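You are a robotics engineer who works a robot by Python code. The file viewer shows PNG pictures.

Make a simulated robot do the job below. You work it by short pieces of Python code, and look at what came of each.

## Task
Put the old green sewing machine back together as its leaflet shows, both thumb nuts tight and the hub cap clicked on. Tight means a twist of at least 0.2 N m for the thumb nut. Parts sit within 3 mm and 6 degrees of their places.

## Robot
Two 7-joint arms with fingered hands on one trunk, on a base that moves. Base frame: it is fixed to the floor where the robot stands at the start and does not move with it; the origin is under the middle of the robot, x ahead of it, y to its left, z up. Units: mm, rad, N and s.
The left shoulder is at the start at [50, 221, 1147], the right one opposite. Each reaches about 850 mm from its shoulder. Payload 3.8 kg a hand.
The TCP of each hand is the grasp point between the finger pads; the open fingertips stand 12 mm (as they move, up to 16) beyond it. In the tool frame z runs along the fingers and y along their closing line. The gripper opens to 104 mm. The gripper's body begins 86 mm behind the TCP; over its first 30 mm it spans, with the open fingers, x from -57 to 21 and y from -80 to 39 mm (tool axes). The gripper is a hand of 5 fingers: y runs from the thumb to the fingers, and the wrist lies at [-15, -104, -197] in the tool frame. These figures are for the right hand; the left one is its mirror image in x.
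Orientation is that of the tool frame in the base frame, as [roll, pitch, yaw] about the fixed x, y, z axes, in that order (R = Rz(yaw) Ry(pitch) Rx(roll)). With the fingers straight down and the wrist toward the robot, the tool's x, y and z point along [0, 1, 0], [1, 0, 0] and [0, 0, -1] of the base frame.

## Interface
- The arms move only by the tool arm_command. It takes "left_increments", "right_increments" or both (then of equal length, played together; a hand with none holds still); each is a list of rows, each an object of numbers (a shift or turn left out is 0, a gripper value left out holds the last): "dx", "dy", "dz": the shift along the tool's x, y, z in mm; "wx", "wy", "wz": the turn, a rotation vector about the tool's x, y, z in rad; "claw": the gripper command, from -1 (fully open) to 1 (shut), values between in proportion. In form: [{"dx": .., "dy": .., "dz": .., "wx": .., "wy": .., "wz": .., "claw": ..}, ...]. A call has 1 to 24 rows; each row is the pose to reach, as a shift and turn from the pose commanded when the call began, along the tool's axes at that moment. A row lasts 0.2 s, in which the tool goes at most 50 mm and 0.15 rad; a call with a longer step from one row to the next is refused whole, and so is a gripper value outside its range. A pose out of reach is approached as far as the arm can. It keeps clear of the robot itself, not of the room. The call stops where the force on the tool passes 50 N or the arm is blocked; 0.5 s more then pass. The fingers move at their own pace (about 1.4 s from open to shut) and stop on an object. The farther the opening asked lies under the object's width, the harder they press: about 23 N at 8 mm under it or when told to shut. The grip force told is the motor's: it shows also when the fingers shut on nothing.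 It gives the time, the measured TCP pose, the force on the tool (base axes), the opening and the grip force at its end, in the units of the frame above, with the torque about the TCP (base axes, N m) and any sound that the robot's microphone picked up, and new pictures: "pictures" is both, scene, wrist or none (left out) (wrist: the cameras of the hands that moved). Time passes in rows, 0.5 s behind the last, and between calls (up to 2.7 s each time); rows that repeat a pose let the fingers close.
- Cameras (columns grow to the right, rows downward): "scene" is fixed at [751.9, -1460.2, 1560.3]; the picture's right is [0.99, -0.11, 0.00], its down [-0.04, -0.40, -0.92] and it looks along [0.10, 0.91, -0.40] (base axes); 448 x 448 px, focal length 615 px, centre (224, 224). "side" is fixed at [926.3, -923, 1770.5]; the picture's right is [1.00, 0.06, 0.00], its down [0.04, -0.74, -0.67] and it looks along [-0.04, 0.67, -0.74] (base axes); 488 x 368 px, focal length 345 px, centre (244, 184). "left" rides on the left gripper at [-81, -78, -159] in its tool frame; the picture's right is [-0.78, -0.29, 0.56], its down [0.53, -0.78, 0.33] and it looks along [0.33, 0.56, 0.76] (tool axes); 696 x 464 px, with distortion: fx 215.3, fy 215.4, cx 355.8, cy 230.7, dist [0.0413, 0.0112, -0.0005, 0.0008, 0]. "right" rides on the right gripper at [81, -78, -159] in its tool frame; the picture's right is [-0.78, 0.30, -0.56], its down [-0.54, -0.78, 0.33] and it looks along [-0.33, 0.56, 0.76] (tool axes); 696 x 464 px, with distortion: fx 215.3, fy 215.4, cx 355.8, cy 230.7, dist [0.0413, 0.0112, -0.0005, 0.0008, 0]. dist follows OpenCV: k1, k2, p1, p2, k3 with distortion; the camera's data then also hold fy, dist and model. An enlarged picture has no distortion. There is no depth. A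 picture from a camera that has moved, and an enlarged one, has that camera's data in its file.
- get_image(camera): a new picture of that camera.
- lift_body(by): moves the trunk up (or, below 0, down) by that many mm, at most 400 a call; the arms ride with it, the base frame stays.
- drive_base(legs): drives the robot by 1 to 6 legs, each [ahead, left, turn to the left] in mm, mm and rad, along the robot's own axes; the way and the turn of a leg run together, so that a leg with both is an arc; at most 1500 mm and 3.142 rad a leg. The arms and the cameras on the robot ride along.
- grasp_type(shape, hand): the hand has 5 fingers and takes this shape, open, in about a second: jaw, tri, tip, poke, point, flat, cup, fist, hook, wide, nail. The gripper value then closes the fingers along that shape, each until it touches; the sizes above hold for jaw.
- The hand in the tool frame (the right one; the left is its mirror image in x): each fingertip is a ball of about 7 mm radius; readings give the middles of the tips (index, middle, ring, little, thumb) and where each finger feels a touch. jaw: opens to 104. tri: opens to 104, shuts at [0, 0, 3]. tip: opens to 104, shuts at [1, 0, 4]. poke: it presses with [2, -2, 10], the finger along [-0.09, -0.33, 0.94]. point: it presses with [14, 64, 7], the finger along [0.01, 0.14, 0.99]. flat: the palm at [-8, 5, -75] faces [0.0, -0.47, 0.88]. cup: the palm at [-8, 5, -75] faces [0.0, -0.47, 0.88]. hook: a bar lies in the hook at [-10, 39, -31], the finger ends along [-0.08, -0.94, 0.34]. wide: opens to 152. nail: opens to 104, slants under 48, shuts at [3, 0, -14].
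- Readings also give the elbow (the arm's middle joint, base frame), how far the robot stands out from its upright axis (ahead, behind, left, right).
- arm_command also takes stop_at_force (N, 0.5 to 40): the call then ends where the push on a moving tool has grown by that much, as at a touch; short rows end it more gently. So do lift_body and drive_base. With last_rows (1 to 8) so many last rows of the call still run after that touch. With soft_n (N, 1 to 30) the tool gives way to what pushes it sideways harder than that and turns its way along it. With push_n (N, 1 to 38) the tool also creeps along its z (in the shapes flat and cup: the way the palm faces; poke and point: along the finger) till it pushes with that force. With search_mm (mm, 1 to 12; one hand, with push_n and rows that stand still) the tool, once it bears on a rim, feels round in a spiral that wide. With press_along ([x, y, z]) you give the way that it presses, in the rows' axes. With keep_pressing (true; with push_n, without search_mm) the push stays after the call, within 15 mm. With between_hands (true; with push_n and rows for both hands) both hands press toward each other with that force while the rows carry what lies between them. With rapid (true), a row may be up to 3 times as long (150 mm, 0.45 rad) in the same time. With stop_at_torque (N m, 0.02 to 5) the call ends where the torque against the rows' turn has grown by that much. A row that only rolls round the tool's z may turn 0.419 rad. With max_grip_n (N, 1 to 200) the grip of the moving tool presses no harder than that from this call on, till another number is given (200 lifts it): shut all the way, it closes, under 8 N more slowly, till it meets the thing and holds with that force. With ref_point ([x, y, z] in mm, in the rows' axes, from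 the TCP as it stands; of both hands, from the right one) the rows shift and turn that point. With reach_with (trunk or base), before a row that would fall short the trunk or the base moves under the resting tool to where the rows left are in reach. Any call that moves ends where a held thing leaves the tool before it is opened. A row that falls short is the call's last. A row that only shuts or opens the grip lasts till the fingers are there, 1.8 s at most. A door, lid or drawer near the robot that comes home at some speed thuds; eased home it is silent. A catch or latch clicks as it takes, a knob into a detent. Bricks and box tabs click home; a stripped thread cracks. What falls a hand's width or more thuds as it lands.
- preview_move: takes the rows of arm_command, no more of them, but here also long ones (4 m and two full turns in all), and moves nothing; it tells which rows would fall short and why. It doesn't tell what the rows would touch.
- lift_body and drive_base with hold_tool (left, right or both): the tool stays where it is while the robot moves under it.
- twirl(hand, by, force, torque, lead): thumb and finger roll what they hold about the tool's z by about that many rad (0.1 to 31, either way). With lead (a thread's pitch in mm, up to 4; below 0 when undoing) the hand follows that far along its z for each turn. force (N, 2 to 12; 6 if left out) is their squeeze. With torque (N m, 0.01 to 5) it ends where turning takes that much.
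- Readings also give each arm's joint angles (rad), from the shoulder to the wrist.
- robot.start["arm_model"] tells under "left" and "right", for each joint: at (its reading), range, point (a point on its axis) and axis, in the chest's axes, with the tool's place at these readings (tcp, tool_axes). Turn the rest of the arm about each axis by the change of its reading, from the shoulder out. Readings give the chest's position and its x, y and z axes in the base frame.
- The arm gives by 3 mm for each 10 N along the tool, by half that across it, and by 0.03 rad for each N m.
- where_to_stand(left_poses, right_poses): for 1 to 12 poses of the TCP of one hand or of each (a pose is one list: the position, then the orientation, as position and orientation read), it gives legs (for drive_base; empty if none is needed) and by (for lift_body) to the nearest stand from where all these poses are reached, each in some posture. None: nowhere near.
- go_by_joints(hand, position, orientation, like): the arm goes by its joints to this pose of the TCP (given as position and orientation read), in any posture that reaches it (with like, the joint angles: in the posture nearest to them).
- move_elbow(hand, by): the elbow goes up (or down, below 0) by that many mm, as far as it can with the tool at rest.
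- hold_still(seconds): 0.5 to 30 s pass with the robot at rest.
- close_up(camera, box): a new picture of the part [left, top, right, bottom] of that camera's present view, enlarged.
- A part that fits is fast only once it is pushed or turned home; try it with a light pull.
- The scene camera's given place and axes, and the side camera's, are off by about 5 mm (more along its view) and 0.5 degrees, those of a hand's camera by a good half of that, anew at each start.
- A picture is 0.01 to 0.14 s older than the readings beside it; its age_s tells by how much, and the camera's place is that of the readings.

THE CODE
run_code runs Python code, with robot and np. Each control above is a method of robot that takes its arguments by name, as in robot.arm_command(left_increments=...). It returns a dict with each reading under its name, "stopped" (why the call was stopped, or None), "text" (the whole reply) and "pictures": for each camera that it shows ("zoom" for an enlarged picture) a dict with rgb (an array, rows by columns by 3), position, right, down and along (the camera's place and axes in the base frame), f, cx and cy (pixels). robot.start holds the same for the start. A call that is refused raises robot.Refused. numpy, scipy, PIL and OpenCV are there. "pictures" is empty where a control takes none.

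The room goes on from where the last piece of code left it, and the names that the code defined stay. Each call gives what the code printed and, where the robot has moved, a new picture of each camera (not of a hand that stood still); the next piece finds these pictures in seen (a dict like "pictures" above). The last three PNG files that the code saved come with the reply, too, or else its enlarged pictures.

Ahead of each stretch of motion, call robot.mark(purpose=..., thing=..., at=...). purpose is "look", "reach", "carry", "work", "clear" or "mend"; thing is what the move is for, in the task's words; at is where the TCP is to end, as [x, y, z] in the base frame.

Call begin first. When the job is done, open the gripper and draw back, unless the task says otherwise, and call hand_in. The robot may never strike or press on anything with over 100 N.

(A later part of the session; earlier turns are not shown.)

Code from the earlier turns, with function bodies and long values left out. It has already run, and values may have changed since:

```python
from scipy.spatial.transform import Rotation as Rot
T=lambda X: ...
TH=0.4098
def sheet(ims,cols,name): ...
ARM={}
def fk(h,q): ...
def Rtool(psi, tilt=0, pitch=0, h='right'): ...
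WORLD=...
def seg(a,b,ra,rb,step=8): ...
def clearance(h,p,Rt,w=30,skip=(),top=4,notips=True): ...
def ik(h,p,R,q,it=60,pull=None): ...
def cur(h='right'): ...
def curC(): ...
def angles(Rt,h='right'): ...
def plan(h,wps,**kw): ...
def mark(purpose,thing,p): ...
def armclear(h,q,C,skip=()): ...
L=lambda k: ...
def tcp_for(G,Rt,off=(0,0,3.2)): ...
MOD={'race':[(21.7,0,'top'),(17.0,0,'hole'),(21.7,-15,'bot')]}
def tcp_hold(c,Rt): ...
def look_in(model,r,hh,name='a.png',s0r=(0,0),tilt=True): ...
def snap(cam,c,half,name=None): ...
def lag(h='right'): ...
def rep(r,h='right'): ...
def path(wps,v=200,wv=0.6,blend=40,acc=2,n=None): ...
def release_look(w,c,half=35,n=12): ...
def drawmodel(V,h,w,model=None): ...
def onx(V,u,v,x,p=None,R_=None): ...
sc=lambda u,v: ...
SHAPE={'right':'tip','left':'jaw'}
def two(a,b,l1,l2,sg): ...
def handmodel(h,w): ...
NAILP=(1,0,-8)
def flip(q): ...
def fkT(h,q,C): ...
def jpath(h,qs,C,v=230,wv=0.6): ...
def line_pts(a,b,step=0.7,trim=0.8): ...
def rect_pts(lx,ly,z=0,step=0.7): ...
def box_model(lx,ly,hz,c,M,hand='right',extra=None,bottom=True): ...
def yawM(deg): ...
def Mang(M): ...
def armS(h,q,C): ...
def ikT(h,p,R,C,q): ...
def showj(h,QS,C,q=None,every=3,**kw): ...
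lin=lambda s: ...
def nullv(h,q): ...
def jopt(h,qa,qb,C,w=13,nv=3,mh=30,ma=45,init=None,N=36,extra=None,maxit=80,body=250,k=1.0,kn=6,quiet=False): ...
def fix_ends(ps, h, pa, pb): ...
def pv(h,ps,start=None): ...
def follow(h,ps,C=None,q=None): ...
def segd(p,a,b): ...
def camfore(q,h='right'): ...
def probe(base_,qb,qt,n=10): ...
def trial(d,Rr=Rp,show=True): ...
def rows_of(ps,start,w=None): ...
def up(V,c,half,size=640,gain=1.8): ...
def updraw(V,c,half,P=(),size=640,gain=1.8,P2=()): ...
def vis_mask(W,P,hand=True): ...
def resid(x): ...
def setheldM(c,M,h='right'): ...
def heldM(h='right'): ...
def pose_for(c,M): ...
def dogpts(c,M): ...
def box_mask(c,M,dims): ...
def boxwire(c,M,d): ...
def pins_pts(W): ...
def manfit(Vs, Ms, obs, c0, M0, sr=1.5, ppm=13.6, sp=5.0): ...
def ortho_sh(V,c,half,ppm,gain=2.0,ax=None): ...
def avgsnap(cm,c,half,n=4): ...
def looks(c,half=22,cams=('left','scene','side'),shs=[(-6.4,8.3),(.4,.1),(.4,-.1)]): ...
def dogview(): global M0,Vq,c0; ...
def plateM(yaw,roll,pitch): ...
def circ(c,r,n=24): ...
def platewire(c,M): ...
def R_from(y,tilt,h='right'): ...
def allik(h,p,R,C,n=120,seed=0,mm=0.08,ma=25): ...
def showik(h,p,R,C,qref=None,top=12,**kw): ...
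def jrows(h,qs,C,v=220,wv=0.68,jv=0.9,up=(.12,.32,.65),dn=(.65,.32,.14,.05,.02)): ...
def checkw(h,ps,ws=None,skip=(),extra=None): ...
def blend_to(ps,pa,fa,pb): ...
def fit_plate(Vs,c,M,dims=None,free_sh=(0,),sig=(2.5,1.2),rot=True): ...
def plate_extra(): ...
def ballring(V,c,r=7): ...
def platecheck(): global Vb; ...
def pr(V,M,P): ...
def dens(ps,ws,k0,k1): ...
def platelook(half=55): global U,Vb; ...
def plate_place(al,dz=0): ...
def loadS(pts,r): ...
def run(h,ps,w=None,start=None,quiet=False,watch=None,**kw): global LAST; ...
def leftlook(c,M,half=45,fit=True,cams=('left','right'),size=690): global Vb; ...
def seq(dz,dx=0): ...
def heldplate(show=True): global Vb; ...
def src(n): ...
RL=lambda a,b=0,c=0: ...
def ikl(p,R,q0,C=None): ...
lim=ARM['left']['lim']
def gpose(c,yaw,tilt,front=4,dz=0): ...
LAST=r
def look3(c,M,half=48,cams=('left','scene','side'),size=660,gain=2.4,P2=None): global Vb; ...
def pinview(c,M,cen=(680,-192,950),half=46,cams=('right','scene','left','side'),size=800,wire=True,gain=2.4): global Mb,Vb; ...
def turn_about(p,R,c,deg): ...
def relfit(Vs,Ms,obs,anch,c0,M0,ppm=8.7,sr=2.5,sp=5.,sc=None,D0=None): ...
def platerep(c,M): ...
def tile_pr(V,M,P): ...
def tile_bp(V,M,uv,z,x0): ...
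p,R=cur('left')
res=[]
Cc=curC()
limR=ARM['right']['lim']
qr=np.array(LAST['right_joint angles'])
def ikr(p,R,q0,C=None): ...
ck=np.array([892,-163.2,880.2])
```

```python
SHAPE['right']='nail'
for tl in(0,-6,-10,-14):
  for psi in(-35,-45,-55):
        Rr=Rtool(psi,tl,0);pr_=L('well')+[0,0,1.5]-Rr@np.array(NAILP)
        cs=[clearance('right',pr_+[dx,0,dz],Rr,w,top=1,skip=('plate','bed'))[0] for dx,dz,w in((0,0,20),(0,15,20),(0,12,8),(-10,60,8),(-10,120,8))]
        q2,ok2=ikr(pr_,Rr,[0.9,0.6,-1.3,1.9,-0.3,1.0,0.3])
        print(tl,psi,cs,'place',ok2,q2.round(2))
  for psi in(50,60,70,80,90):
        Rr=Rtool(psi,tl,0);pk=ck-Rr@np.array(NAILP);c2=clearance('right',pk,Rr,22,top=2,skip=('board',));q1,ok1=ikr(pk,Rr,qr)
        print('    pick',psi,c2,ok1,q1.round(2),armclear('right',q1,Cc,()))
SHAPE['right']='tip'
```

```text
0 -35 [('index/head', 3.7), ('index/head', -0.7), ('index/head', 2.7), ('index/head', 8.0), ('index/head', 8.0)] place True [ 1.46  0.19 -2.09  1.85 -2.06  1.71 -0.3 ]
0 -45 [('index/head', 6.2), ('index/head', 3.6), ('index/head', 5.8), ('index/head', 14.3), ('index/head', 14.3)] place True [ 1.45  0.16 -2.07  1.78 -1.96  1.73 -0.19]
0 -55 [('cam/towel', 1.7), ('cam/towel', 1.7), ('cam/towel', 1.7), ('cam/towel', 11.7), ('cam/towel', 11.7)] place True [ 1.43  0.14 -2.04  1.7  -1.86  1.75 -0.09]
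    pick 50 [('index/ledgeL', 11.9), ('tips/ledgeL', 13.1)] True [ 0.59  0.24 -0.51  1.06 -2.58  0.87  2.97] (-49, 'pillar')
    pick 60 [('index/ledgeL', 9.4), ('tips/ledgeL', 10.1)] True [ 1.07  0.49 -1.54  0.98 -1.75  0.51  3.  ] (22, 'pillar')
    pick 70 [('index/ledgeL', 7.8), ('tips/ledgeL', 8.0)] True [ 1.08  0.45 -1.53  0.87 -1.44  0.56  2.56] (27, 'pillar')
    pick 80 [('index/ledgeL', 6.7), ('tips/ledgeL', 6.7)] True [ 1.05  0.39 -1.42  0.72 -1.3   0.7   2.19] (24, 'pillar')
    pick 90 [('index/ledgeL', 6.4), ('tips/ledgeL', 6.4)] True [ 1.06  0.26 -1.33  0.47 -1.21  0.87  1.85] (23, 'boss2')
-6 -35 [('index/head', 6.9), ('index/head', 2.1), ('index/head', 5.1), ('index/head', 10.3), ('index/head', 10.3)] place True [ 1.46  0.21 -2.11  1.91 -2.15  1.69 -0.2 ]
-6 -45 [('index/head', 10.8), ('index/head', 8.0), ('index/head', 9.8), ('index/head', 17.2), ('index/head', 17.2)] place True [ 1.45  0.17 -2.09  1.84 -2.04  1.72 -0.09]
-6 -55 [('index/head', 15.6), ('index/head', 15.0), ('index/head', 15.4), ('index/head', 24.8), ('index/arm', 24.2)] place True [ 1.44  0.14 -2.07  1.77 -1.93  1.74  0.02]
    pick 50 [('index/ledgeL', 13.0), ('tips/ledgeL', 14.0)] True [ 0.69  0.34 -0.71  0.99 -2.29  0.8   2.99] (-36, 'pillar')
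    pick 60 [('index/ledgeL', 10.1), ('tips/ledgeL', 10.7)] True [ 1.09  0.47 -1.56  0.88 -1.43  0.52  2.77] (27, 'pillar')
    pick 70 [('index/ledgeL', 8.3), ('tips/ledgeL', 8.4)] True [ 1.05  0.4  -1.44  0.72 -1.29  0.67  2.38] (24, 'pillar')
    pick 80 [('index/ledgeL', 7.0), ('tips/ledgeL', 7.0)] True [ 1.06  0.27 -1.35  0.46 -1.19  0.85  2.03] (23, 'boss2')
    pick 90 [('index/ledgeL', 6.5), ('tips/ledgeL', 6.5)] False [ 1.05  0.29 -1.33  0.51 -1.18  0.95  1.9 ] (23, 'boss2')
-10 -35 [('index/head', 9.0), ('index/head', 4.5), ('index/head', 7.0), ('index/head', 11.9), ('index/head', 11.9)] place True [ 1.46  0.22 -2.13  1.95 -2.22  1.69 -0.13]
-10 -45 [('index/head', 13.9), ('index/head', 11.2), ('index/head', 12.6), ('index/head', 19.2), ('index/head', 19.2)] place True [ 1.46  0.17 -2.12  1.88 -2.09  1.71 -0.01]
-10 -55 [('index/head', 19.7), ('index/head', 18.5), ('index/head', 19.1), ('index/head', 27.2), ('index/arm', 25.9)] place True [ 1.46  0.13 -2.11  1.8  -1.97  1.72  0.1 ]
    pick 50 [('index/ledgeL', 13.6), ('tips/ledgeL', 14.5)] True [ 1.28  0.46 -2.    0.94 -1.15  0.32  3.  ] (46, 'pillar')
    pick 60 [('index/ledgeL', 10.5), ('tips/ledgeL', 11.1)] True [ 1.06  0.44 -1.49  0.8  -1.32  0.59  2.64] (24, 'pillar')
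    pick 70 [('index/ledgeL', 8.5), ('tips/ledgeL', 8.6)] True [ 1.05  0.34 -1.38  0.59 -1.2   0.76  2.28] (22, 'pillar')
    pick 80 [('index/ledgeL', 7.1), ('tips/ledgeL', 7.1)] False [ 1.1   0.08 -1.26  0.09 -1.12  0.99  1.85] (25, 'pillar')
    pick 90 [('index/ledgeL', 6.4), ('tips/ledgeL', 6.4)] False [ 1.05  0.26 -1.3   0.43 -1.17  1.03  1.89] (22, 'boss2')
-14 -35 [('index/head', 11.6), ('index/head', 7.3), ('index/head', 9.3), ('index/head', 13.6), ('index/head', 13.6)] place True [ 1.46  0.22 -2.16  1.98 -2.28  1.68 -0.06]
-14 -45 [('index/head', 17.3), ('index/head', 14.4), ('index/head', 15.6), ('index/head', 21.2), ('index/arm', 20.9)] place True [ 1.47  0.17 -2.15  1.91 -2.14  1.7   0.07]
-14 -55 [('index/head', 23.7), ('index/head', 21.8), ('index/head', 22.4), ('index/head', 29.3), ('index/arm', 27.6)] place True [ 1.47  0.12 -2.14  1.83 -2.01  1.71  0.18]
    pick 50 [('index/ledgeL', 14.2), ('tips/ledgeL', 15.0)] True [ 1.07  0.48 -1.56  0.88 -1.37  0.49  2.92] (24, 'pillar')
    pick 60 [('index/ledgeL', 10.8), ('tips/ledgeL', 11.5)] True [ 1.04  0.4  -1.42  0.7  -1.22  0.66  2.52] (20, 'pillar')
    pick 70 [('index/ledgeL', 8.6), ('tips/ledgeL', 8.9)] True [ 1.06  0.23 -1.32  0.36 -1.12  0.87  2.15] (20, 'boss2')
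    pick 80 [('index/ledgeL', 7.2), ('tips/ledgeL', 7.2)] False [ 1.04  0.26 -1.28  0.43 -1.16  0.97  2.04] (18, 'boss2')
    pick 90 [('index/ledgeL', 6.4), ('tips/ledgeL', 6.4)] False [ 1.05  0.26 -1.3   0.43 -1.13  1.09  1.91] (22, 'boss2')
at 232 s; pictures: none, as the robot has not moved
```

```python
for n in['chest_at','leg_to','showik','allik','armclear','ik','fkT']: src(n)
print(Cc, Cc[0]+Cc[1]@fk('right',qr)[2][1], Cc[0]+Cc[1]@fk('left',np.array(LAST['left_joint angles']))[2][1])
print({k:v for k,v in LAST.items() if not k.startswith(('left','right')) and k not in('text','pictures')})
```

```text
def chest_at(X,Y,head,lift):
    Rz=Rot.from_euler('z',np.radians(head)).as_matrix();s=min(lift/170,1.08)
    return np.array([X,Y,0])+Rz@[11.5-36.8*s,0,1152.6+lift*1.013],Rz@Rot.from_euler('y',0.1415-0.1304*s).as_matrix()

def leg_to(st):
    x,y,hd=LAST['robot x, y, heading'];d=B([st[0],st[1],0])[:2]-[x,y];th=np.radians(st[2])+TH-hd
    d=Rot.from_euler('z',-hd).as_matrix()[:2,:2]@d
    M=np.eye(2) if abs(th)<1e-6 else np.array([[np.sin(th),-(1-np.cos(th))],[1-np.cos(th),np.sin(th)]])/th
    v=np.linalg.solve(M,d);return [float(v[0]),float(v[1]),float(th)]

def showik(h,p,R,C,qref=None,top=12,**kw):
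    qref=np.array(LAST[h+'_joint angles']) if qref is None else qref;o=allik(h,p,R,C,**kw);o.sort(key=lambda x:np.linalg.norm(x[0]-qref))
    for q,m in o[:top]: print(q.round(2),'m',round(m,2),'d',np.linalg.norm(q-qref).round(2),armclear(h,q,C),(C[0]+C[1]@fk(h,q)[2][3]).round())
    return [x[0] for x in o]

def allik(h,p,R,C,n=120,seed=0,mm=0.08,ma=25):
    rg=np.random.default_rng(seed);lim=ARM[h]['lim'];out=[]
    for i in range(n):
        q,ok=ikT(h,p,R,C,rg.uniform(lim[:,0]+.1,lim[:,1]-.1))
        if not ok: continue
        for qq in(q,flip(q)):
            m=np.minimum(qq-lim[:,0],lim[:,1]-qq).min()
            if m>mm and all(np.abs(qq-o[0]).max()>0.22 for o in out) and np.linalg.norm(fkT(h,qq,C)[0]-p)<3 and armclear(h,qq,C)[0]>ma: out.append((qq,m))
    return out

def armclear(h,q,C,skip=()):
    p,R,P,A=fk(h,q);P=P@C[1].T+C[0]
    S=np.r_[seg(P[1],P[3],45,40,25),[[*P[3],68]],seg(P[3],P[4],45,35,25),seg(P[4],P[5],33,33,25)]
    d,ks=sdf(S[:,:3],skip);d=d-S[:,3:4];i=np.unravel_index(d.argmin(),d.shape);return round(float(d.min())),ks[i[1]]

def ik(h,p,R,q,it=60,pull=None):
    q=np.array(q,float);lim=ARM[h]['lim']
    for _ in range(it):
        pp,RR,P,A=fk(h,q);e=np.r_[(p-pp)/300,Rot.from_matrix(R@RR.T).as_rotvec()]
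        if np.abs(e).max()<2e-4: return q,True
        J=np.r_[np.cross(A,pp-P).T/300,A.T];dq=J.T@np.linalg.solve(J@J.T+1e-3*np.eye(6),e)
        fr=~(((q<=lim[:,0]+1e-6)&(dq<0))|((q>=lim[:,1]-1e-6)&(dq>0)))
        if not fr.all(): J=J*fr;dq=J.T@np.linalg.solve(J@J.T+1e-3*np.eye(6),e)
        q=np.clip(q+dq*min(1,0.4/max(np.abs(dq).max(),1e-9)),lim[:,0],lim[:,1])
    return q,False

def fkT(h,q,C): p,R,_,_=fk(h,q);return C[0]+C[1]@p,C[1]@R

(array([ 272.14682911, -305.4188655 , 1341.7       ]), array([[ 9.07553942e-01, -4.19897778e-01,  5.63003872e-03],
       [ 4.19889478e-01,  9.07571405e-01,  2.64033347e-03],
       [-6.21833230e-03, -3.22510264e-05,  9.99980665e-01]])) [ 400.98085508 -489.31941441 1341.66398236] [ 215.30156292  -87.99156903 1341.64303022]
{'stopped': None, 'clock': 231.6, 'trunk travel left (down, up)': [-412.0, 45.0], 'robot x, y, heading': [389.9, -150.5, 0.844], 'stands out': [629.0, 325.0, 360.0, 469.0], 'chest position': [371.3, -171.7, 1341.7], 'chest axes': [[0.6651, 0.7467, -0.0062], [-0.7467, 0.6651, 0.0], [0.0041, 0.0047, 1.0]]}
at 232 s; pictures: none, as the robot has not moved
```

```python
import time
def chestS(X,Y,head,z=1342.):
    Rz=Rot.from_euler('z',np.radians(head)).as_matrix();return np.array([X,Y,0])+Rz@[-27.5,0,z],Rz@Rot.from_euler('y',0.006).as_matrix()
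print(T([LAST['robot x, y, heading'][0],LAST['robot x, y, heading'][1],0]),np.degrees(LAST['robot x, y, heading'][2]-TH),chestS(296.5,-294,24.9)[0])
TASK={'stud1':(697.5,-187.3,1135),'stud2':(698,-257.2,1120),'boss1_hi':(698,-326.3,1222),'boss2_hi':(698,-391.2,1222),'boss2_lo':(698,-391.2,1145),
'discA':(769.6,-515.3,867),'discB':(580,-904,867),'springA':(821.5,-273,878),'springB':(581.5,-855.5,878),'nutA':(909,-308.7,875),'nutB':(817.7,-863,875),
'wheel':(597.5,-623.8,895),'cap':(758.5,-759.5,872),'pinA':(870,-662.8,940),'feltA':(631.5,-519.7,867),'feltB':(898.5,-759,867),'blue':(617.6,-724.8,912),'yellow':(616,-800,912)}
def feas(p,R,C,seeds,h='right'):
    best=None;lim=ARM[h]['lim']
    for s in seeds:
        q,ok=ik(h,C[1].T@(np.array(p,float)-C[0]),C[1].T@R,s,it=40)
        if ok:
            m=np.minimum(q-lim[:,0],lim[:,1]-q).min();ac=armclear(h,q,C)[0]
            if m>0.12 and ac>22: return q
    return None
seeds=[[0.9,0.5,-1.3,1.5,-0.8,0.9,1.2],[1.3,0.6,-1.9,1.2,-1.0,0.8,1.5],[0.6,0.9,-1.2,1.8,-0.9,1.2,0.3],[1.3,1.2,-1.4,1.4,-0.6,1.3,2.0]]
t0=time.time()
for st in((300,-520,15),(300,-500,0),(300,-560,25),(290,-470,10)):
    C=chestS(*st);print('STAND',st,'shoulder',(C[0]+C[1]@fk('right',qr)[2][1]).round())
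    for k,p in TASK.items():
        print('  %-9s'%k,''.join('#' if feas(p,Rtool(psi),C,seeds) is not None else '.' for psi in range(-90,121,15)))
    print(time.time()-t0)
print('           '+''.join('0' if psi==0 else '9' if abs(psi)==90 else '-' for psi in range(-90,121,15)))
```

```text
[ 297.65338789 -293.38493601    0.        ] 24.877827464580342 [ 271.55628961 -305.57848487 1342.        ]
STAND (300, -520, 15) shoulder [ 369. -730. 1342.]
  stud1     .......##...###
  stud2     .....#####...##
  boss1_hi  ....#####....##
  boss2_hi  .########....##
  boss2_lo  #########....##
  discA     ......####.####
  discB     ###############
  springA   ...............
  springB   ###############
  nutA      ...............
  nutB      ########.......
  wheel     ###########.###
  cap       #########.#####
  pinA      ########..#####
  feltA     .##########.###
  feltB     ############...
  blue      ####....#######
  yellow    ####..#########
5.401386499404907
STAND (300, -500, 0) shoulder [ 312. -721. 1342.]
  stud1     ...............
  stud2     .......##...###
  boss1_hi  ....#####...###
  boss2_hi  ....####....###
  boss2_lo  ....#####...###
  discA     ......###..####
  discB     ###############
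  springA   ...............
  springB   ###############
  nutA      ...............
  nutB      #######........
  wheel     #########..####
  cap       ########.######
  pinA      #######..####..
  feltA     .#########..###
  feltB     .#########.....
  blue      #########.#####
  yellow    ###############
11.7474205493927
STAND (300, -560, 25) shoulder [ 404. -755. 1342.]
  stud1     .......####..##
  stud2     ....######...##
  boss1_hi  .....#####...##
  boss2_hi  #.#######....##
  boss2_lo  ##########...##
  discA     ......####..###
  discB     #..############
  springA   ...............
  springB   ###############
  nutA      ...............
  nutB      #####.##.......
  wheel     #######..###.##
  cap       ###############
  pinA      #########.#####
  feltA     .##########..##
  feltB     ##########..##.
  blue      ###.......#####
  yellow    ##......#######
16.28484296798706
STAND (290, -470, 10) shoulder [ 340. -686. 1342.]
  stud1     .......##...###
  stud2     ....#####...###
  boss1_hi  ....#####...###
  boss2_hi  ##########..###
  boss2_lo  #########...###
  discA     ......###..####
  discB     ###############
  springA   ...............
  springB   ###############
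  nutA      ...............
  nutB      #######........
  wheel     ##########.####
  cap       ########.######
  pinA      ########.#####.
  feltA     .#########..###
  feltB     #######.###....
  blue      ###############
  yellow    ###############
20.63676142692566
           9-----0-----9--
at 232 s; pictures: none, as the robot has not moved
```

```python
seeds2=seeds+[[1.4,0.38,-2.2,0.9,-0.67,0.4,2.25],[1.2,0.5,-1.8,1.0,-1.5,0.5,2.5]]
for st in((297.7,-293.4,24.9),(300,-350,25),(300,-400,25),(300,-400,35)):
    C=chestS(*st);print('STAND',st,'shoulder',(C[0]+C[1]@fk('right',qr)[2][1]).round())
    for k,p in TASK.items():
        print('  %-9s'%k,''.join('#' if feas(p,Rtool(psi),C,seeds2) is not None else '.' for psi in range(-90,121,15)))
print('           '+''.join('0' if psi==0 else '9' if abs(psi)==90 else '-' for psi in range(-90,121,15)))
```

```text
STAND (297.7, -293.4, 24.9) shoulder [ 402. -489. 1342.]
  stud1     ...#######...##
  stud2     #######.....###
  boss1_hi  .####.......###
  boss2_hi  ...........####
  boss2_lo  ...........####
  discA     ......#########
  discB     ###.###########
  springA   #..........####
  springB   ###############
  nutA      .####..##.####.
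  nutB      ########.......
  wheel     ###.###########
  cap       ###############
  pinA      ##############.
  feltA     .##############
  feltB     #########......
  blue      ###############
  yellow    ###############
STAND (300, -350, 25) shoulder [ 404. -545. 1342.]
  stud1     ...#######...##
  stud2     ##########...##
  boss1_hi  #######.....###
  boss2_hi  .####.......###
  boss2_lo  #.##........###
  discA     ......#########
  discB     ###############
  springA   ...........####
  springB   ###############
  nutA      ..###..##.###..
  nutB      ########.......
  wheel     ##.....########
  cap       ###############
  pinA      ###############
  feltA     .##############
  feltB     ###########....
  blue      ###############
  yellow    ###############
STAND (300, -400, 25) shoulder [ 404. -595. 1342.]
  stud1     ...#######..###
  stud2     ##########...##
  boss1_hi  .########....##
  boss2_hi  ######......###
  boss2_lo  ######......###
  discA     ......####.####
  discB     ###..##########
  springA   ...........####
  springB   #.#############
  nutA      ...##..##.###..
  nutB      ########.......
  wheel     ###.....#######
  cap       ###############
  pinA      ###############
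  feltA     .##############
  feltB     ############...
  blue      ##....#########
  yellow    ###############
STAND (300, -400, 35) shoulder [ 437. -574. 1342.]
  stud1     ...#######...##
  stud2     ##########...##
  boss1_hi  #.#####......##
  boss2_hi  #.###.......###
  boss2_lo  #..#........###
  discA     ......#########
  discB     #.....#.#######
  springA   #...........###
  springB   #.......#######
  nutA      ..########.###.
  nutB      ########.......
  wheel     #.......#######
  cap       ###############
  pinA      ###############
  feltA     .##############
  feltB     ############...
  blue      #.....#########
  yellow    #..###..#######
           9-----0-----9--
at 232 s; pictures: none, as the robot has not moved
```

```python
def armS(h,q,C,w=20):
    p,R,P,A=fk(h,q);P=P@C[1].T+C[0];p=C[0]+C[1]@p;R=C[1]@R
    S=np.r_[seg(P[1],P[3],45,40,25),[[*P[3],68]],seg(P[3],P[4],45,35,25),seg(P[4],P[5],33,33,25)];H,_=handmodel(h,w)
    return np.r_[S,np.c_[p+H[:,:3]@R.T,H[:,3]]]
def sdist(A,Bq): return float((np.linalg.norm(A[:,None,:3]-Bq[None,:,:3],axis=2)-A[:,None,3]-Bq[None,:,3]).min())
SHAPE['right']='nail'
RS=[]
for pt_,Rr in(((624.7,-191.75,936),Rtool(-50,-7)),((615,-191.75,1050),Rtool(-50,-7)),((620,-220,1160),Rtool(-30,-7)),((697.5,-187.3,1135),Rtool(-30)),((697.5,-187.3,1135),Rtool(15)),((698,-257,1115),Rtool(-30))):
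    q=feas(pt_,Rr,Cc,[[1.45,0.17,-2.09,1.84,-2.04,1.72,-0.09]]+seeds2);print(None if q is None else (q.round(2),(Cc[0]+Cc[1]@fk('right',q)[2][3]).round()))
    if q is not None: RS.append(armS('right',q,Cc))
RS=np.concatenate(RS)[::2];SHAPE['right']='tip'
camL=np.array([-81,-78,-159.]);cr=np.array([-0.78,-0.29,0.56]);cd=np.array([0.53,-0.78,0.33]);ca=np.array([0.33,0.56,0.76])
def pixL(p,R,X):
    v=R.T@(np.array(X,float)-p)-camL;z=v@ca
    return np.array([355.8+215*(v@cr)/z,230.7+215*(v@cd)/z]) if z>1 else np.array([9e3,9e3])
ql=np.array(LAST['left_joint angles']);out=[]
for X in(500,540,580):
 for Y in(20,60,100):
  for Z in(1000,1060,1120):
   for psi in(-60,-40,-20,0,20,45):
    for tl in(-40,-20,0):
     for pit in(0,20,40):
        R_=RL(psi,tl,pit);p_=np.array([X,Y,Z],float);U=np.array([pixL(p_,R_,x) for x in((697.5,-187,1150),(698,-257,1140),(698,-257,1095),(624.7,-191.75,945))])
        if (U[:,0]>385).all() and (U[:,0]<680).all() and (U[:,1]>15).all() and (U[:,1]<450).all():
            q,ok=ikl(p_,R_,[0.5,0.8,-1.1,2.1,0.3,-1.1,0.9]);m=np.minimum(q-lim[:,0],lim[:,1]-q).min()
            if ok and m>0.15:
                c=clearance('left',p_,R_,40,top=1)[0][1];dd=sdist(armS('left',q,Cc,40),RS)
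                if c>25 and dd>30: out.append((round(float(np.linalg.norm(q-ql)),2),X,Y,Z,psi,tl,pit,c,round(dd),q.round(2).tolist(),U.round().tolist()))
for o in sorted(out)[:12]: print(o)
```

```text
(array([ 1.43,  0.17, -2.07,  1.81, -2.01,  1.74, -0.02]), array([ 671., -390., 1285.]))
(array([ 1.77,  0.18, -2.01,  2.01, -1.69,  1.77,  0.01]), array([ 674., -390., 1385.]))
(array([ 2.39,  0.28, -2.11,  2.3 ,  1.67, -1.46,  2.79]), array([ 614., -453., 1540.]))
(array([ 1.87,  0.4 , -1.87,  1.96, -1.79,  1.81, -0.68]), array([ 683., -456., 1414.]))
(array([ 2.04,  0.63, -2.04,  2.23, -2.04,  1.32, -1.29]), array([ 673., -531., 1443.]))
(array([ 1.91,  0.62, -1.97,  2.19, -1.86,  1.76, -0.66]), array([ 684., -520., 1413.]))
(2.34, 580, 20, 1060, 0, -20, 40, 68.0, 81, [-0.43, 1.38, -0.3, 2.33, -1.06, -0.39, 2.42], [[537.0, 94.0], [619.0, 78.0], [616.0, 126.0], [596.0, 298.0]])
(2.52, 580, 20, 1000, 0, -40, 40, 70.2, 107, [-0.51, 0.84, -0.14, 2.06, -0.42, 0.13, 1.75], [[581.0, 101.0], [654.0, 113.0], [631.0, 160.0], [560.0, 310.0]])
(2.52, 580, 60, 1060, 0, -20, 40, 64.1, 110, [-0.48, 1.53, -0.25, 2.25, -1.31, -0.42, 2.81], [[583.0, 79.0], [672.0, 60.0], [665.0, 112.0], [645.0, 291.0]])
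(2.55, 540, 20, 1000, 0, -20, 40, 89.2, 113, [-0.69, 1.21, -0.2, 2.22, -1.61, -0.34, 2.76], [[512.0, 42.0], [586.0, 24.0], [585.0, 72.0], [566.0, 231.0]])
(2.55, 580, 20, 1060, 0, -40, 40, 67.1, 106, [-0.59, 1.0, -0.02, 2.23, -0.51, 0.01, 1.99], [[558.0, 162.0], [624.0, 174.0], [604.0, 213.0], [540.0, 349.0]])
(2.67, 540, 20, 1000, 0, -40, 40, 91.7, 134, [-0.71, 0.74, 0.04, 2.12, -0.68, 0.24, 1.93], [[553.0, 107.0], [615.0, 117.0], [598.0, 157.0], [536.0, 286.0]])
(2.67, 580, 60, 1060, 0, -40, 40, 66.8, 141, [-0.59, 1.03, 0.05, 2.15, -0.37, 0.11, 1.91], [[598.0, 164.0], [665.0, 176.0], [643.0, 215.0], [577.0, 354.0]])
(2.76, 540, 60, 1000, 0, -40, 40, 91.7, 163, [-0.69, 0.82, 0.08, 2.04, -0.5, 0.3, 1.84], [[591.0, 107.0], [654.0, 118.0], [634.0, 159.0], [572.0, 290.0]])
(2.79, 580, 20, 1000, -20, 0, 40, 65.5, 100, [-0.38, 1.09, -0.26, 2.08, -0.4, 0.2, 1.17], [[400.0, 50.0], [447.0, 23.0], [464.0, 56.0], [526.0, 174.0]])
(2.79, 580, 20, 1060, 0, -20, 20, 54.9, 89, [0.3, 1.5, -0.81, 2.33, 0.5, -0.29, 1.16], [[527.0, 54.0], [604.0, 37.0], [588.0, 91.0], [546.0, 252.0]])
(2.86, 540, 20, 1060, 0, -40, 40, 104.7, 105, [-0.78, 0.7, 0.21, 2.3, -1.29, 0.28, 2.6], [[536.0, 159.0], [592.0, 170.0], [577.0, 204.0], [520.0, 323.0]])
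(2.86, 540, 100, 1000, 0, -40, 20, 87.5, 206, [0.3, 1.52, -1.0, 1.9, 0.18, 0.38, 1.67], [[600.0, 65.0], [646.0, 77.0], [618.0, 118.0], [551.0, 241.0]])
at 232 s; pictures: none, as the robot has not moved
```

```python
p,R=cur('left');end=([578,30,1040],RL(2,-20,26))
psF=plan('left',[(p+[-1,0,6],R),(p+[-45,4,22],R),end],v=200,blend=25,wv=0.68)
ws=[86]*5+[40]*(len(psF)-5)
hc=checkw('left',psF,ws)
print([pixL(np.array(end[0],float),end[1],x).round() for x in((697.5,-187,1150),(698,-257,1140),(698,-257,1095),(624.7,-191.75,945))])
if min(c[1] for c in hc)>5:
    mark('clear','needle plate',end[0])
    r=run('left',psF,w=ws)
    pinview(np.array([689.2,-191.9,945.7]),yawM(89.8),cen=(670,-192,945),half=70,cams=('right','scene','left'))
```

```text
17 rows; hand [9, 13, 27, 39, 46, 46, 44, 45, 44, 46, 52, 63, 69, 67, 66, 66, 66] ('tips/plate', 9.0) arm (95, 'arm') ikerr 0.0 margin 0.12 end [ 0.37  1.51 -1.02  2.3  -0.39 -0.29  1.97]
  steps 26 0.133 every row is in reach
[array([553.,  34.]), array([642.,  13.]), array([625.,  74.]), array([578., 253.])]
t=235.2 stop=None left p=[ 581.84   32.06 1041.86] ang=(11.63, -22.07, 24.11) F=[ 0.  -0.2  0.1] M=[-0.01 -0.01  0.  ] open=39.0 grip=0.0 elbow=[ 121.  187. 1303.] q=[0.346, 1.501, -0.984, 2.306, -0.351, -0.295, 1.932]
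   tips [0.3, 27.3, 4.3] [0.8, -28.2, 2.9] {"left joints allow a turn about the tool's z of": [0.175, -2.443]}
   lag [-2.6 -2.2 -0.7]
at 235 s; pictures: scene, left, side, a.png
```

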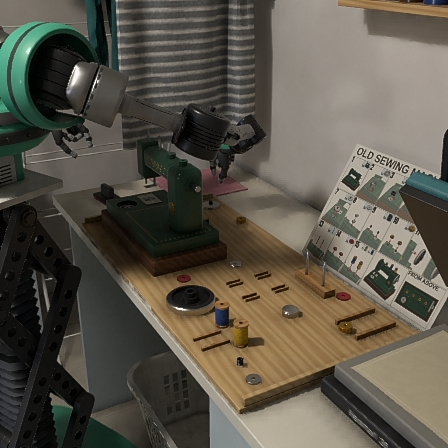

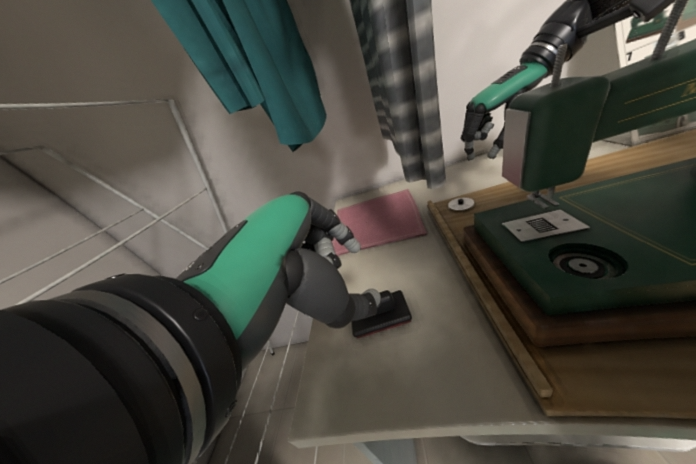

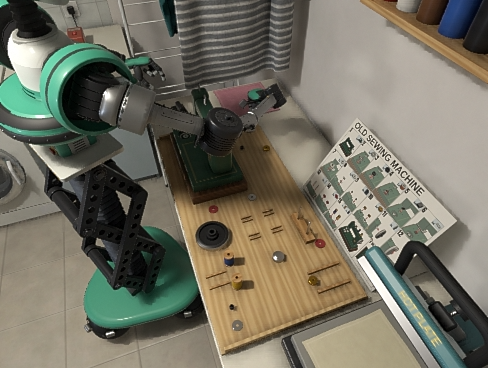

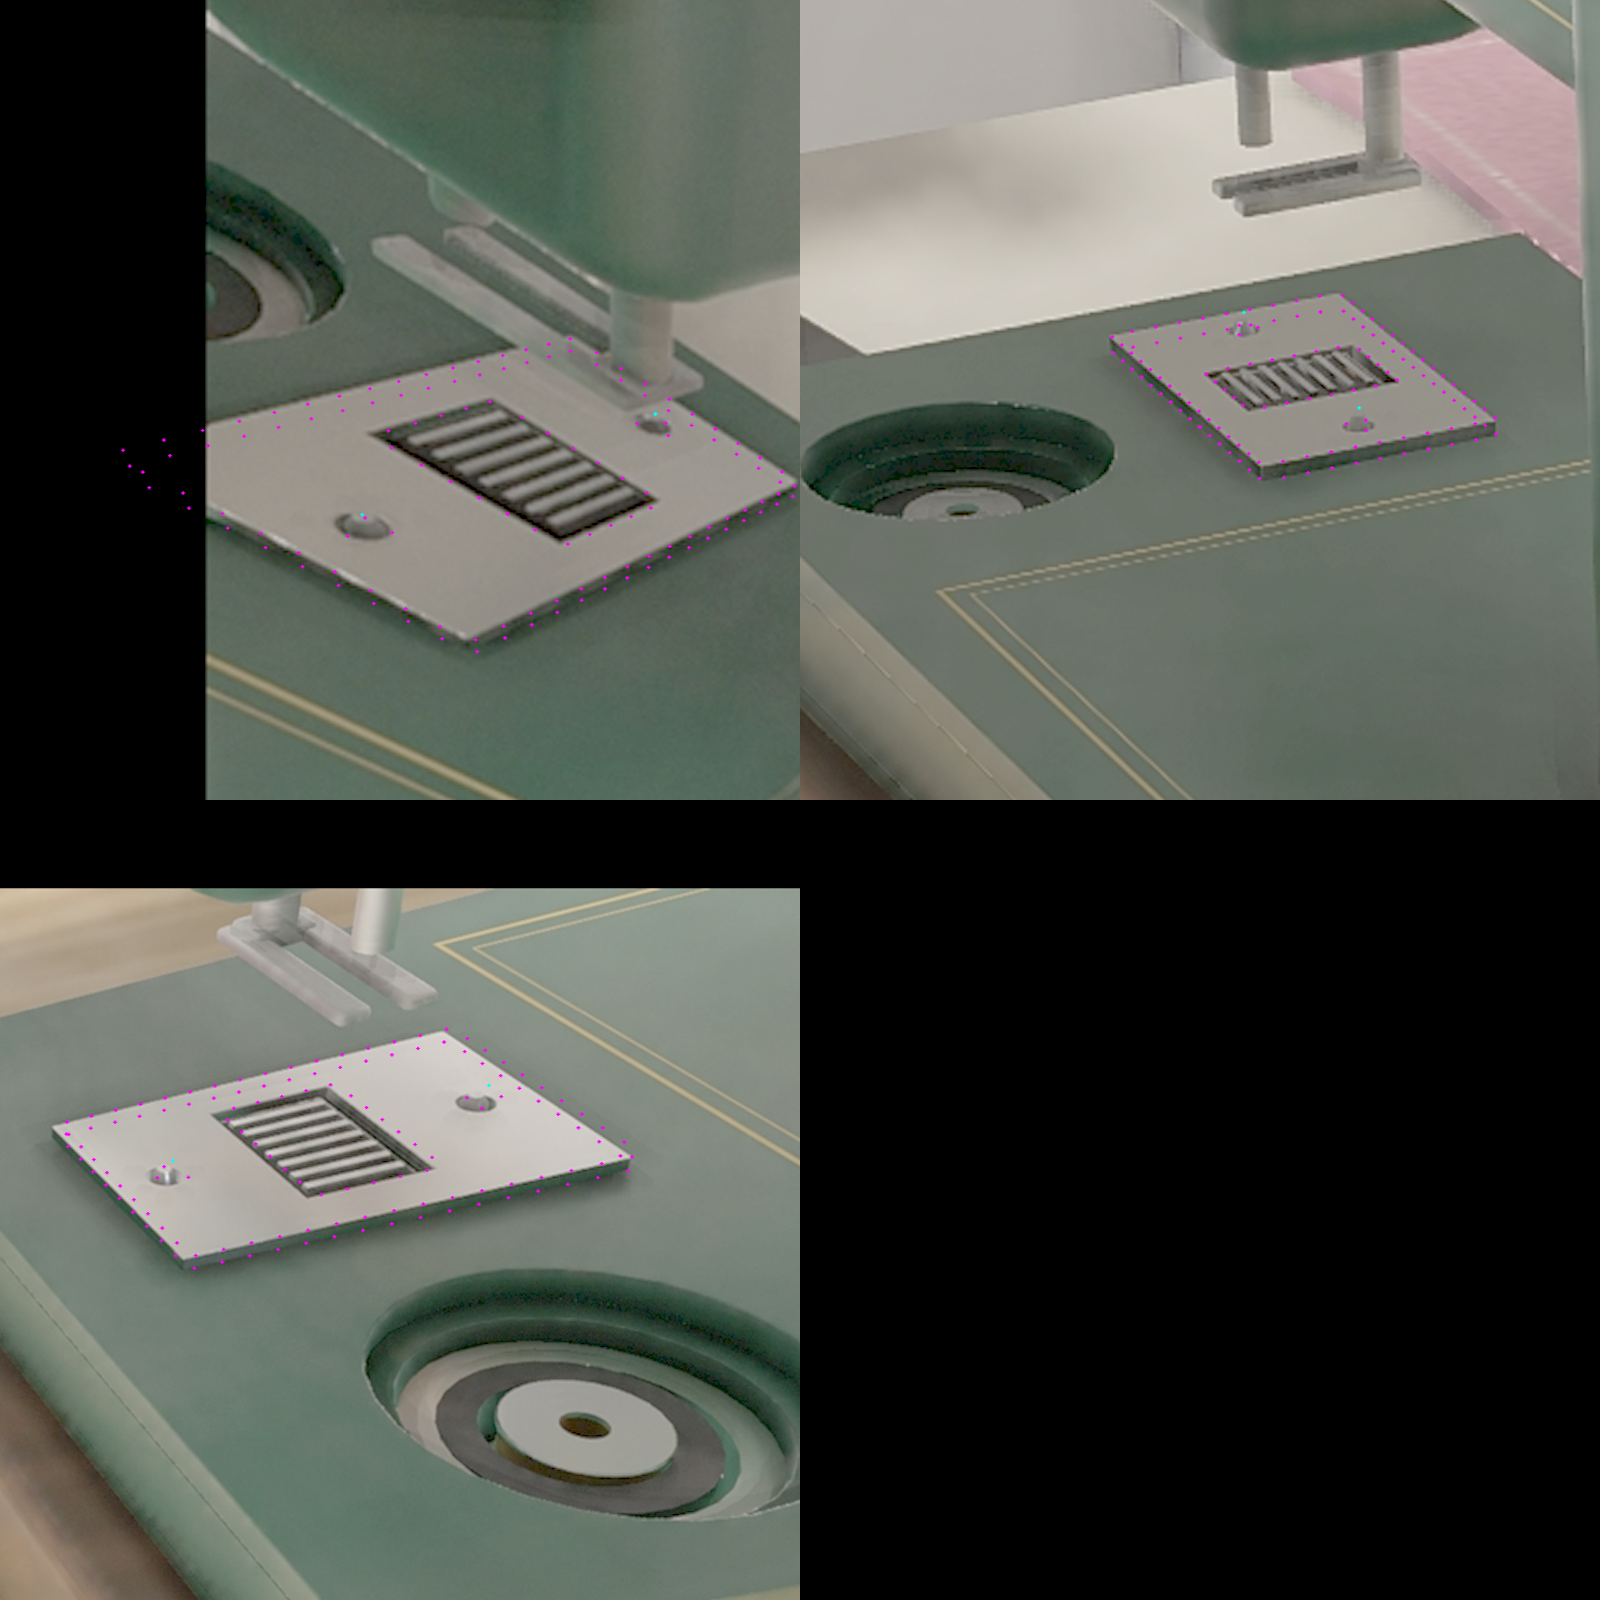

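```python
print(MOD.keys() if isinstance(MOD,dict) else MOD);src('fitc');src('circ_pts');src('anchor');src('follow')
ck=np.array([892,-163.2,888.8])
Vc=[avgsnap(cm,ck-[0,0,8],42,n=4) for cm in('right','left','scene','side')]
cw=lambda c:np.concatenate([circ(c,5.5,16)[0],circ(c-[0,0,10.1],26,40)[0],circ(c-[0,0,16.1],26,40)[0]])
sheet([updraw(V,ck-[0,0,8],36,P=cw(ck),size=700,gain=2.4)[0] for V in Vc],2,'a.png')
```

```text
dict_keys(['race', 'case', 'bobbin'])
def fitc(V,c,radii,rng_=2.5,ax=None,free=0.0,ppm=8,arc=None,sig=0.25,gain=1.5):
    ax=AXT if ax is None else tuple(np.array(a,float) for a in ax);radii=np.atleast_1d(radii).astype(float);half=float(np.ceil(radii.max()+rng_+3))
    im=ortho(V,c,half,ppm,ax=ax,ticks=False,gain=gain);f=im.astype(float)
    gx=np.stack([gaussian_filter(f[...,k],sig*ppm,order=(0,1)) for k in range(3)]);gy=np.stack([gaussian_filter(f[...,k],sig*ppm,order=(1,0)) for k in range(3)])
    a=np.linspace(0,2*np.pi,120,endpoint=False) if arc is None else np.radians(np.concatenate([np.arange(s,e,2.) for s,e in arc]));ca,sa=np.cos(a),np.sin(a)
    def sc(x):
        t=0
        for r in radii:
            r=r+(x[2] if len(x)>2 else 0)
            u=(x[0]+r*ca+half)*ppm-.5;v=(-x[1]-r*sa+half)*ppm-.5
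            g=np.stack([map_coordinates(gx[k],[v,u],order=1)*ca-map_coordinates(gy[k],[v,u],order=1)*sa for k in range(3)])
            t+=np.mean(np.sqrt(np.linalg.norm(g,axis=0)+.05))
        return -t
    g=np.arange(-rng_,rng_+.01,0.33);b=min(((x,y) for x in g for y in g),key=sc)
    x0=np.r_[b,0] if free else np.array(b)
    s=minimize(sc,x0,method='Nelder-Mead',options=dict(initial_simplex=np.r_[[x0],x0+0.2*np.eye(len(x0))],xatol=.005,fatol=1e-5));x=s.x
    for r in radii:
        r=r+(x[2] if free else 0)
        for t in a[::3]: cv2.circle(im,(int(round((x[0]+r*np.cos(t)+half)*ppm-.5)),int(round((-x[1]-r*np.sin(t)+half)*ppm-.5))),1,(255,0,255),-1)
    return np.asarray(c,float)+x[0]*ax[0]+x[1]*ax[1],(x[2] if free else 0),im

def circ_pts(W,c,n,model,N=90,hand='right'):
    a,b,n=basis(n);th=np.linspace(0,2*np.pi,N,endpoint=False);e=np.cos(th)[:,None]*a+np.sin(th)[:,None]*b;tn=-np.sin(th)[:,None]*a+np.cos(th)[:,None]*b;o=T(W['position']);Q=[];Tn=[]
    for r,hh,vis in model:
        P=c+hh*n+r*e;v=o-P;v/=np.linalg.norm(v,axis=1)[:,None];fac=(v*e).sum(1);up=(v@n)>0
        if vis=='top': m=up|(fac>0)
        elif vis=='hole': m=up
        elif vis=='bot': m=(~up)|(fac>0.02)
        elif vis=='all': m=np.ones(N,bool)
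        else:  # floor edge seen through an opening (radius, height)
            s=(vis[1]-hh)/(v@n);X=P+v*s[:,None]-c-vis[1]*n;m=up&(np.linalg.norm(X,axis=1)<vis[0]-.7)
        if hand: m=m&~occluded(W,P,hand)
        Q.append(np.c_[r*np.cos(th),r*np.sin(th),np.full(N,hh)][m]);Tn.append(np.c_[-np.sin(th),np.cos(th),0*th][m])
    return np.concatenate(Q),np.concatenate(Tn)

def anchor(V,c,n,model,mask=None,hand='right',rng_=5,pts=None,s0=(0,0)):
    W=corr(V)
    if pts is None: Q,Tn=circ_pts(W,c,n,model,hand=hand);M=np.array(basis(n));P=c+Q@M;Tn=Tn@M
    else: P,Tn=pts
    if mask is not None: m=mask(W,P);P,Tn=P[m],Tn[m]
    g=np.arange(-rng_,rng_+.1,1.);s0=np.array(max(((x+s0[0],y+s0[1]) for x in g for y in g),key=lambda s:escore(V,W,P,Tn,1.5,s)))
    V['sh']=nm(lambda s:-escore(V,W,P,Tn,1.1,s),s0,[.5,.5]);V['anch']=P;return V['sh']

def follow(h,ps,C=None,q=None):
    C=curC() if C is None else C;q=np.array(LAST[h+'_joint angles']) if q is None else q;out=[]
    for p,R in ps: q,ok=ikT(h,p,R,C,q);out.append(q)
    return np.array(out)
at 235 s; pictures: a.png
```

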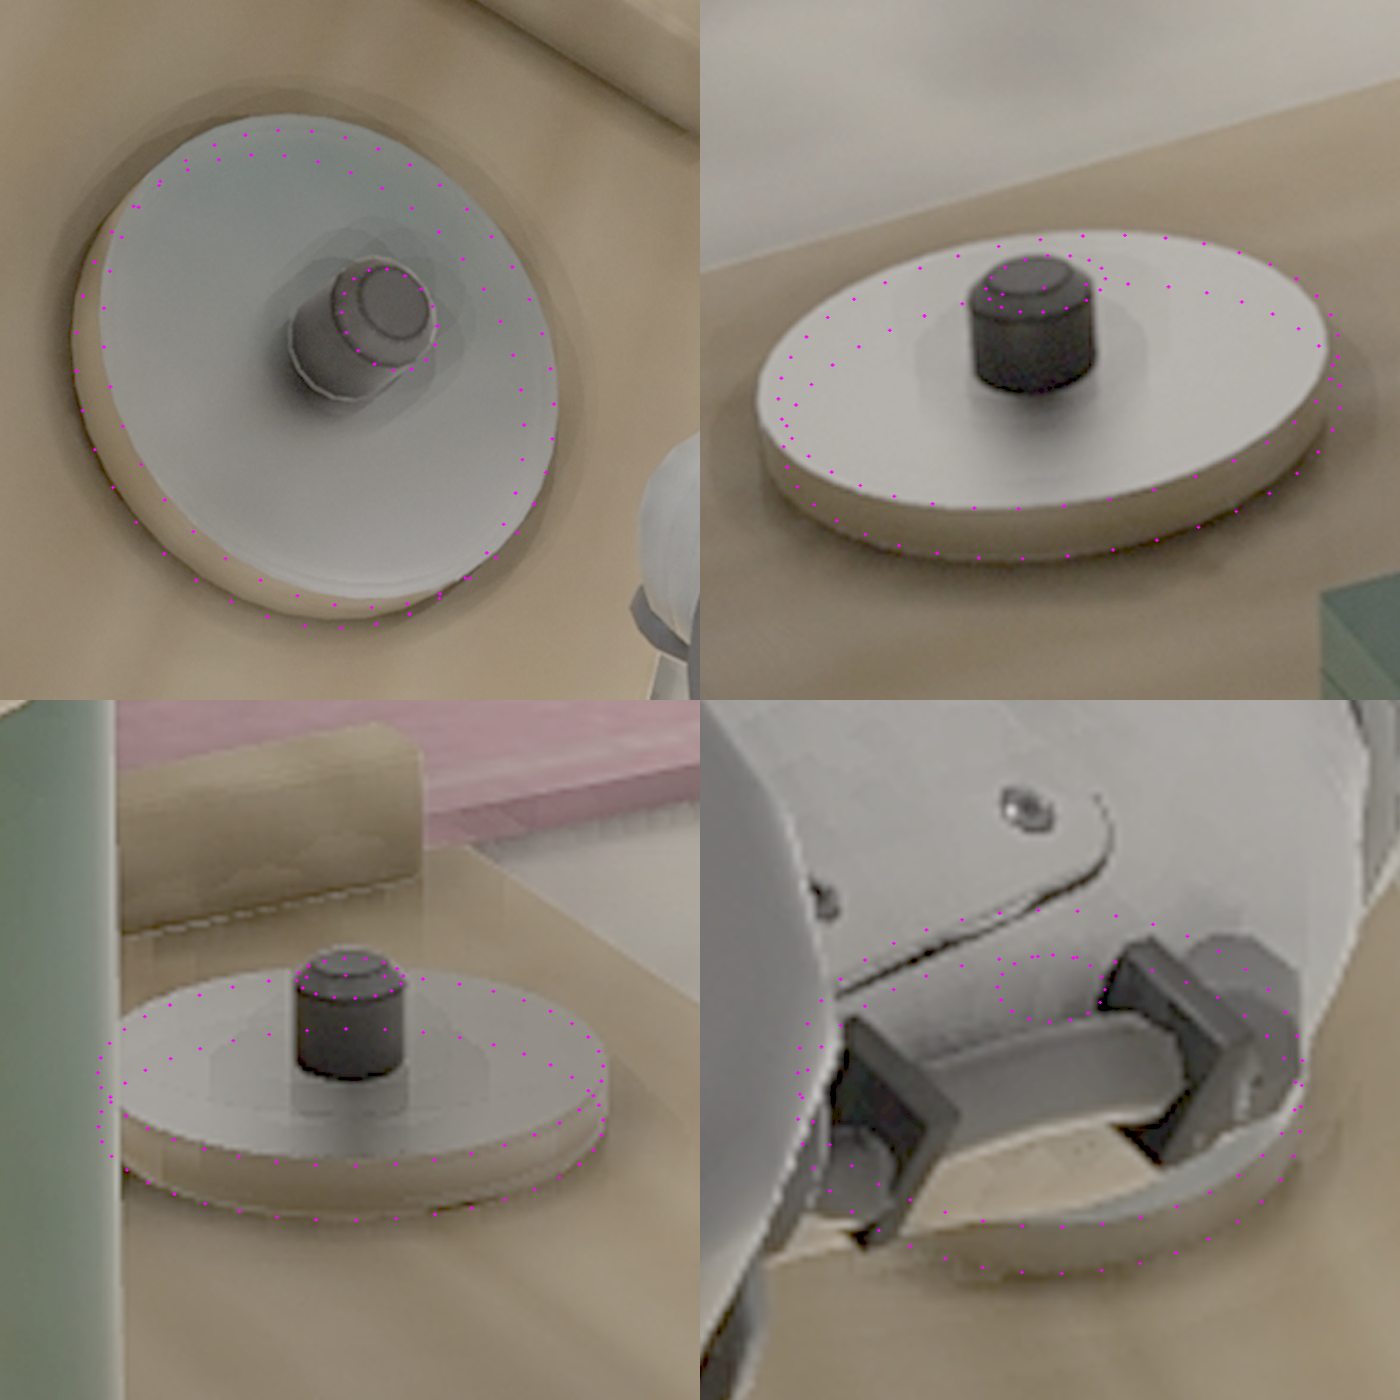

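```python
SHAPE['right']='nail';Cc=curC()
ckb=np.array([892.2,-162.8,879.5])
Rk=Rtool(62,-7);pk=ckb+[0,0,2]-Rk@np.array(NAILP)
psG=plan('right',[(pk+[0,0,22],Rk)],v=170)
checkw('right',psG,[22]*len(psG))
covS=np.r_[[[26*np.cos(t),26*np.sin(t),-3,3] for t in np.arange(0,6.28,0.5)]]
def loadT(R,pt,S): # load spheres (table axes about the grip point) in the tool frame
    return np.c_[np.array(pt)+S[:,:3]@R,S[:,3]]
exC=loadT(Rk,NAILP,covS)
Rw=Rtool(-50,-7);pw=L('well')+[0,0,2]-Rw@np.array(NAILP)
wps=[(pk+[0,0,22],Rk),(pk,Rk),(pk+[0,0,30],Rk),([840,-260,1060],Rtool(45,-7)),([780,-300,1165],Rtool(15,-7)),([660,-290,1165],Rtool(-20,-7)),([612,-225,1080],Rtool(-42,-7)),(pw+[-4,0,60],Rw),(pw+[0,0,12],Rw)]
ps=plan('right',wps,v=220,blend=60)
Q=follow('right',ps)
for (p_,R_),q in list(zip(ps,Q))[::2]: print(p_.round(),np.round(angles(R_)[0]),q.round(2),clearance('right',p_,R_,8,top=1),armclear('right',q,Cc),(Cc[0]+Cc[1]@fk('right',q)[2][3]).round())
```

```text
10 rows; hand [64, 62, 57, 55, 54, 42, 32, 28, 27, 26] ('index/ledgeL', 26.9) arm (42, 'pillar') ikerr 0.0 margin 0.26 end [ 1.11  0.5  -1.53  0.93 -1.42  0.59  2.74]
  steps 18 0.102 every row is in reach
[ 888. -206.  979.] 89.0 [ 1.    0.74 -1.2   1.13 -1.08  0.83  1.94] [('cam/pillar', 64.0)] (73, 'pillar') [ 658. -563. 1223.]
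[ 889. -197.  961.] 83.0 [ 1.02  0.71 -1.27  1.12 -1.15  0.75  2.09] [('cam/arm', 59.0)] (63, 'pillar') [ 660. -553. 1222.]
[ 891. -178.  925.] 71.0 [ 1.07  0.62 -1.41  1.05 -1.3   0.63  2.45] [('cam/arm', 54.5)] (50, 'pillar') [ 665. -524. 1222.]
[ 892. -163.  880.] 62.0 [ 1.08  0.47 -1.51  0.87 -1.39  0.58  2.68] [('index/ledgeL', 18.4)] (30, 'pillar') [ 663. -482. 1212.]
[ 878. -189.  946.] 57.0 [ 0.75  0.59 -0.84  1.29 -2.04  0.92  3.  ] [('cam/head', 38.7)] (17, 'pillar') [ 631. -539. 1168.]
[ 854. -234. 1017.] 50.0 [ 0.41  0.35 -0.18  1.67 -2.49  1.38  3.  ] [('cam/stud2', 55.9)] (0, 'pillar') [ 563. -516. 1099.]
[ 829. -267. 1078.] 39.0 [ 0.35  0.09  0.07  1.95 -2.78  1.68  3.  ] [('thumb/arm', 71.1)] (20, 'pillar') [ 526. -461. 1078.]
[ 802. -285. 1127.] 26.0 [ 0.33 -0.02  0.22  2.14 -2.86  1.84  3.  ] [('thumb/arm', 64.9)] (42, 'pillar') [ 510. -438. 1074.]
[ 769. -297. 1161.] 12.0 [ 0.26 -0.1   0.36  2.36 -2.86  1.91  3.  ] [('thumb/stud2', 67.0)] (71, 'pillar') [ 484. -428. 1067.]
[ 724. -295. 1165.] -1.0 [ 0.12 -0.25  0.48  2.51 -2.86  1.86  3.  ] [('tips/stud2', 51.0)] (104, 'pillar') [ 429. -410. 1060.]
[ 678. -290. 1163.] -15.0 [ 0.01 -0.4   0.56  2.51 -2.86  1.71  3.  ] [('tips/stud2', 46.9)] (106, 'pillar') [ 383. -385. 1067.]
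[ 642. -265. 1132.] -28.0 [-0.12 -0.4   0.55  2.51 -2.86  1.6   3.  ] [('index/stud2', 30.2)] (104, 'pillar') [ 349. -401. 1066.]
[ 617. -226. 1076.] -41.0 [-1.15 -0.4  -0.08  2.51 -2.86  0.3   3.  ] [('index/arm', 19.8)] (179, 'bed') [ 139. -480. 1207.]
[ 620. -195.  999.] -49.0 [-1.15 -0.4  -0.04  2.51 -2.86  0.38  3.  ] [('index/arm', 17.2)] (177, 'bed') [ 139. -481. 1207.]
[ 624. -192.  958.] -50.0 [-1.15 -0.4  -0.13  2.24 -2.86 -0.02  3.  ] [('index/head', 13.5)] (162, 'board') [ 139. -478. 1208.]
[ 625. -192.  949.] -50.0 [-1.15 -0.4  -0.13  2.22 -2.86 -0.03  3.  ] [('index/head', 13.3)] (161, 'board') [ 139. -478. 1208.]
at 235 s; pictures: scene, side
```

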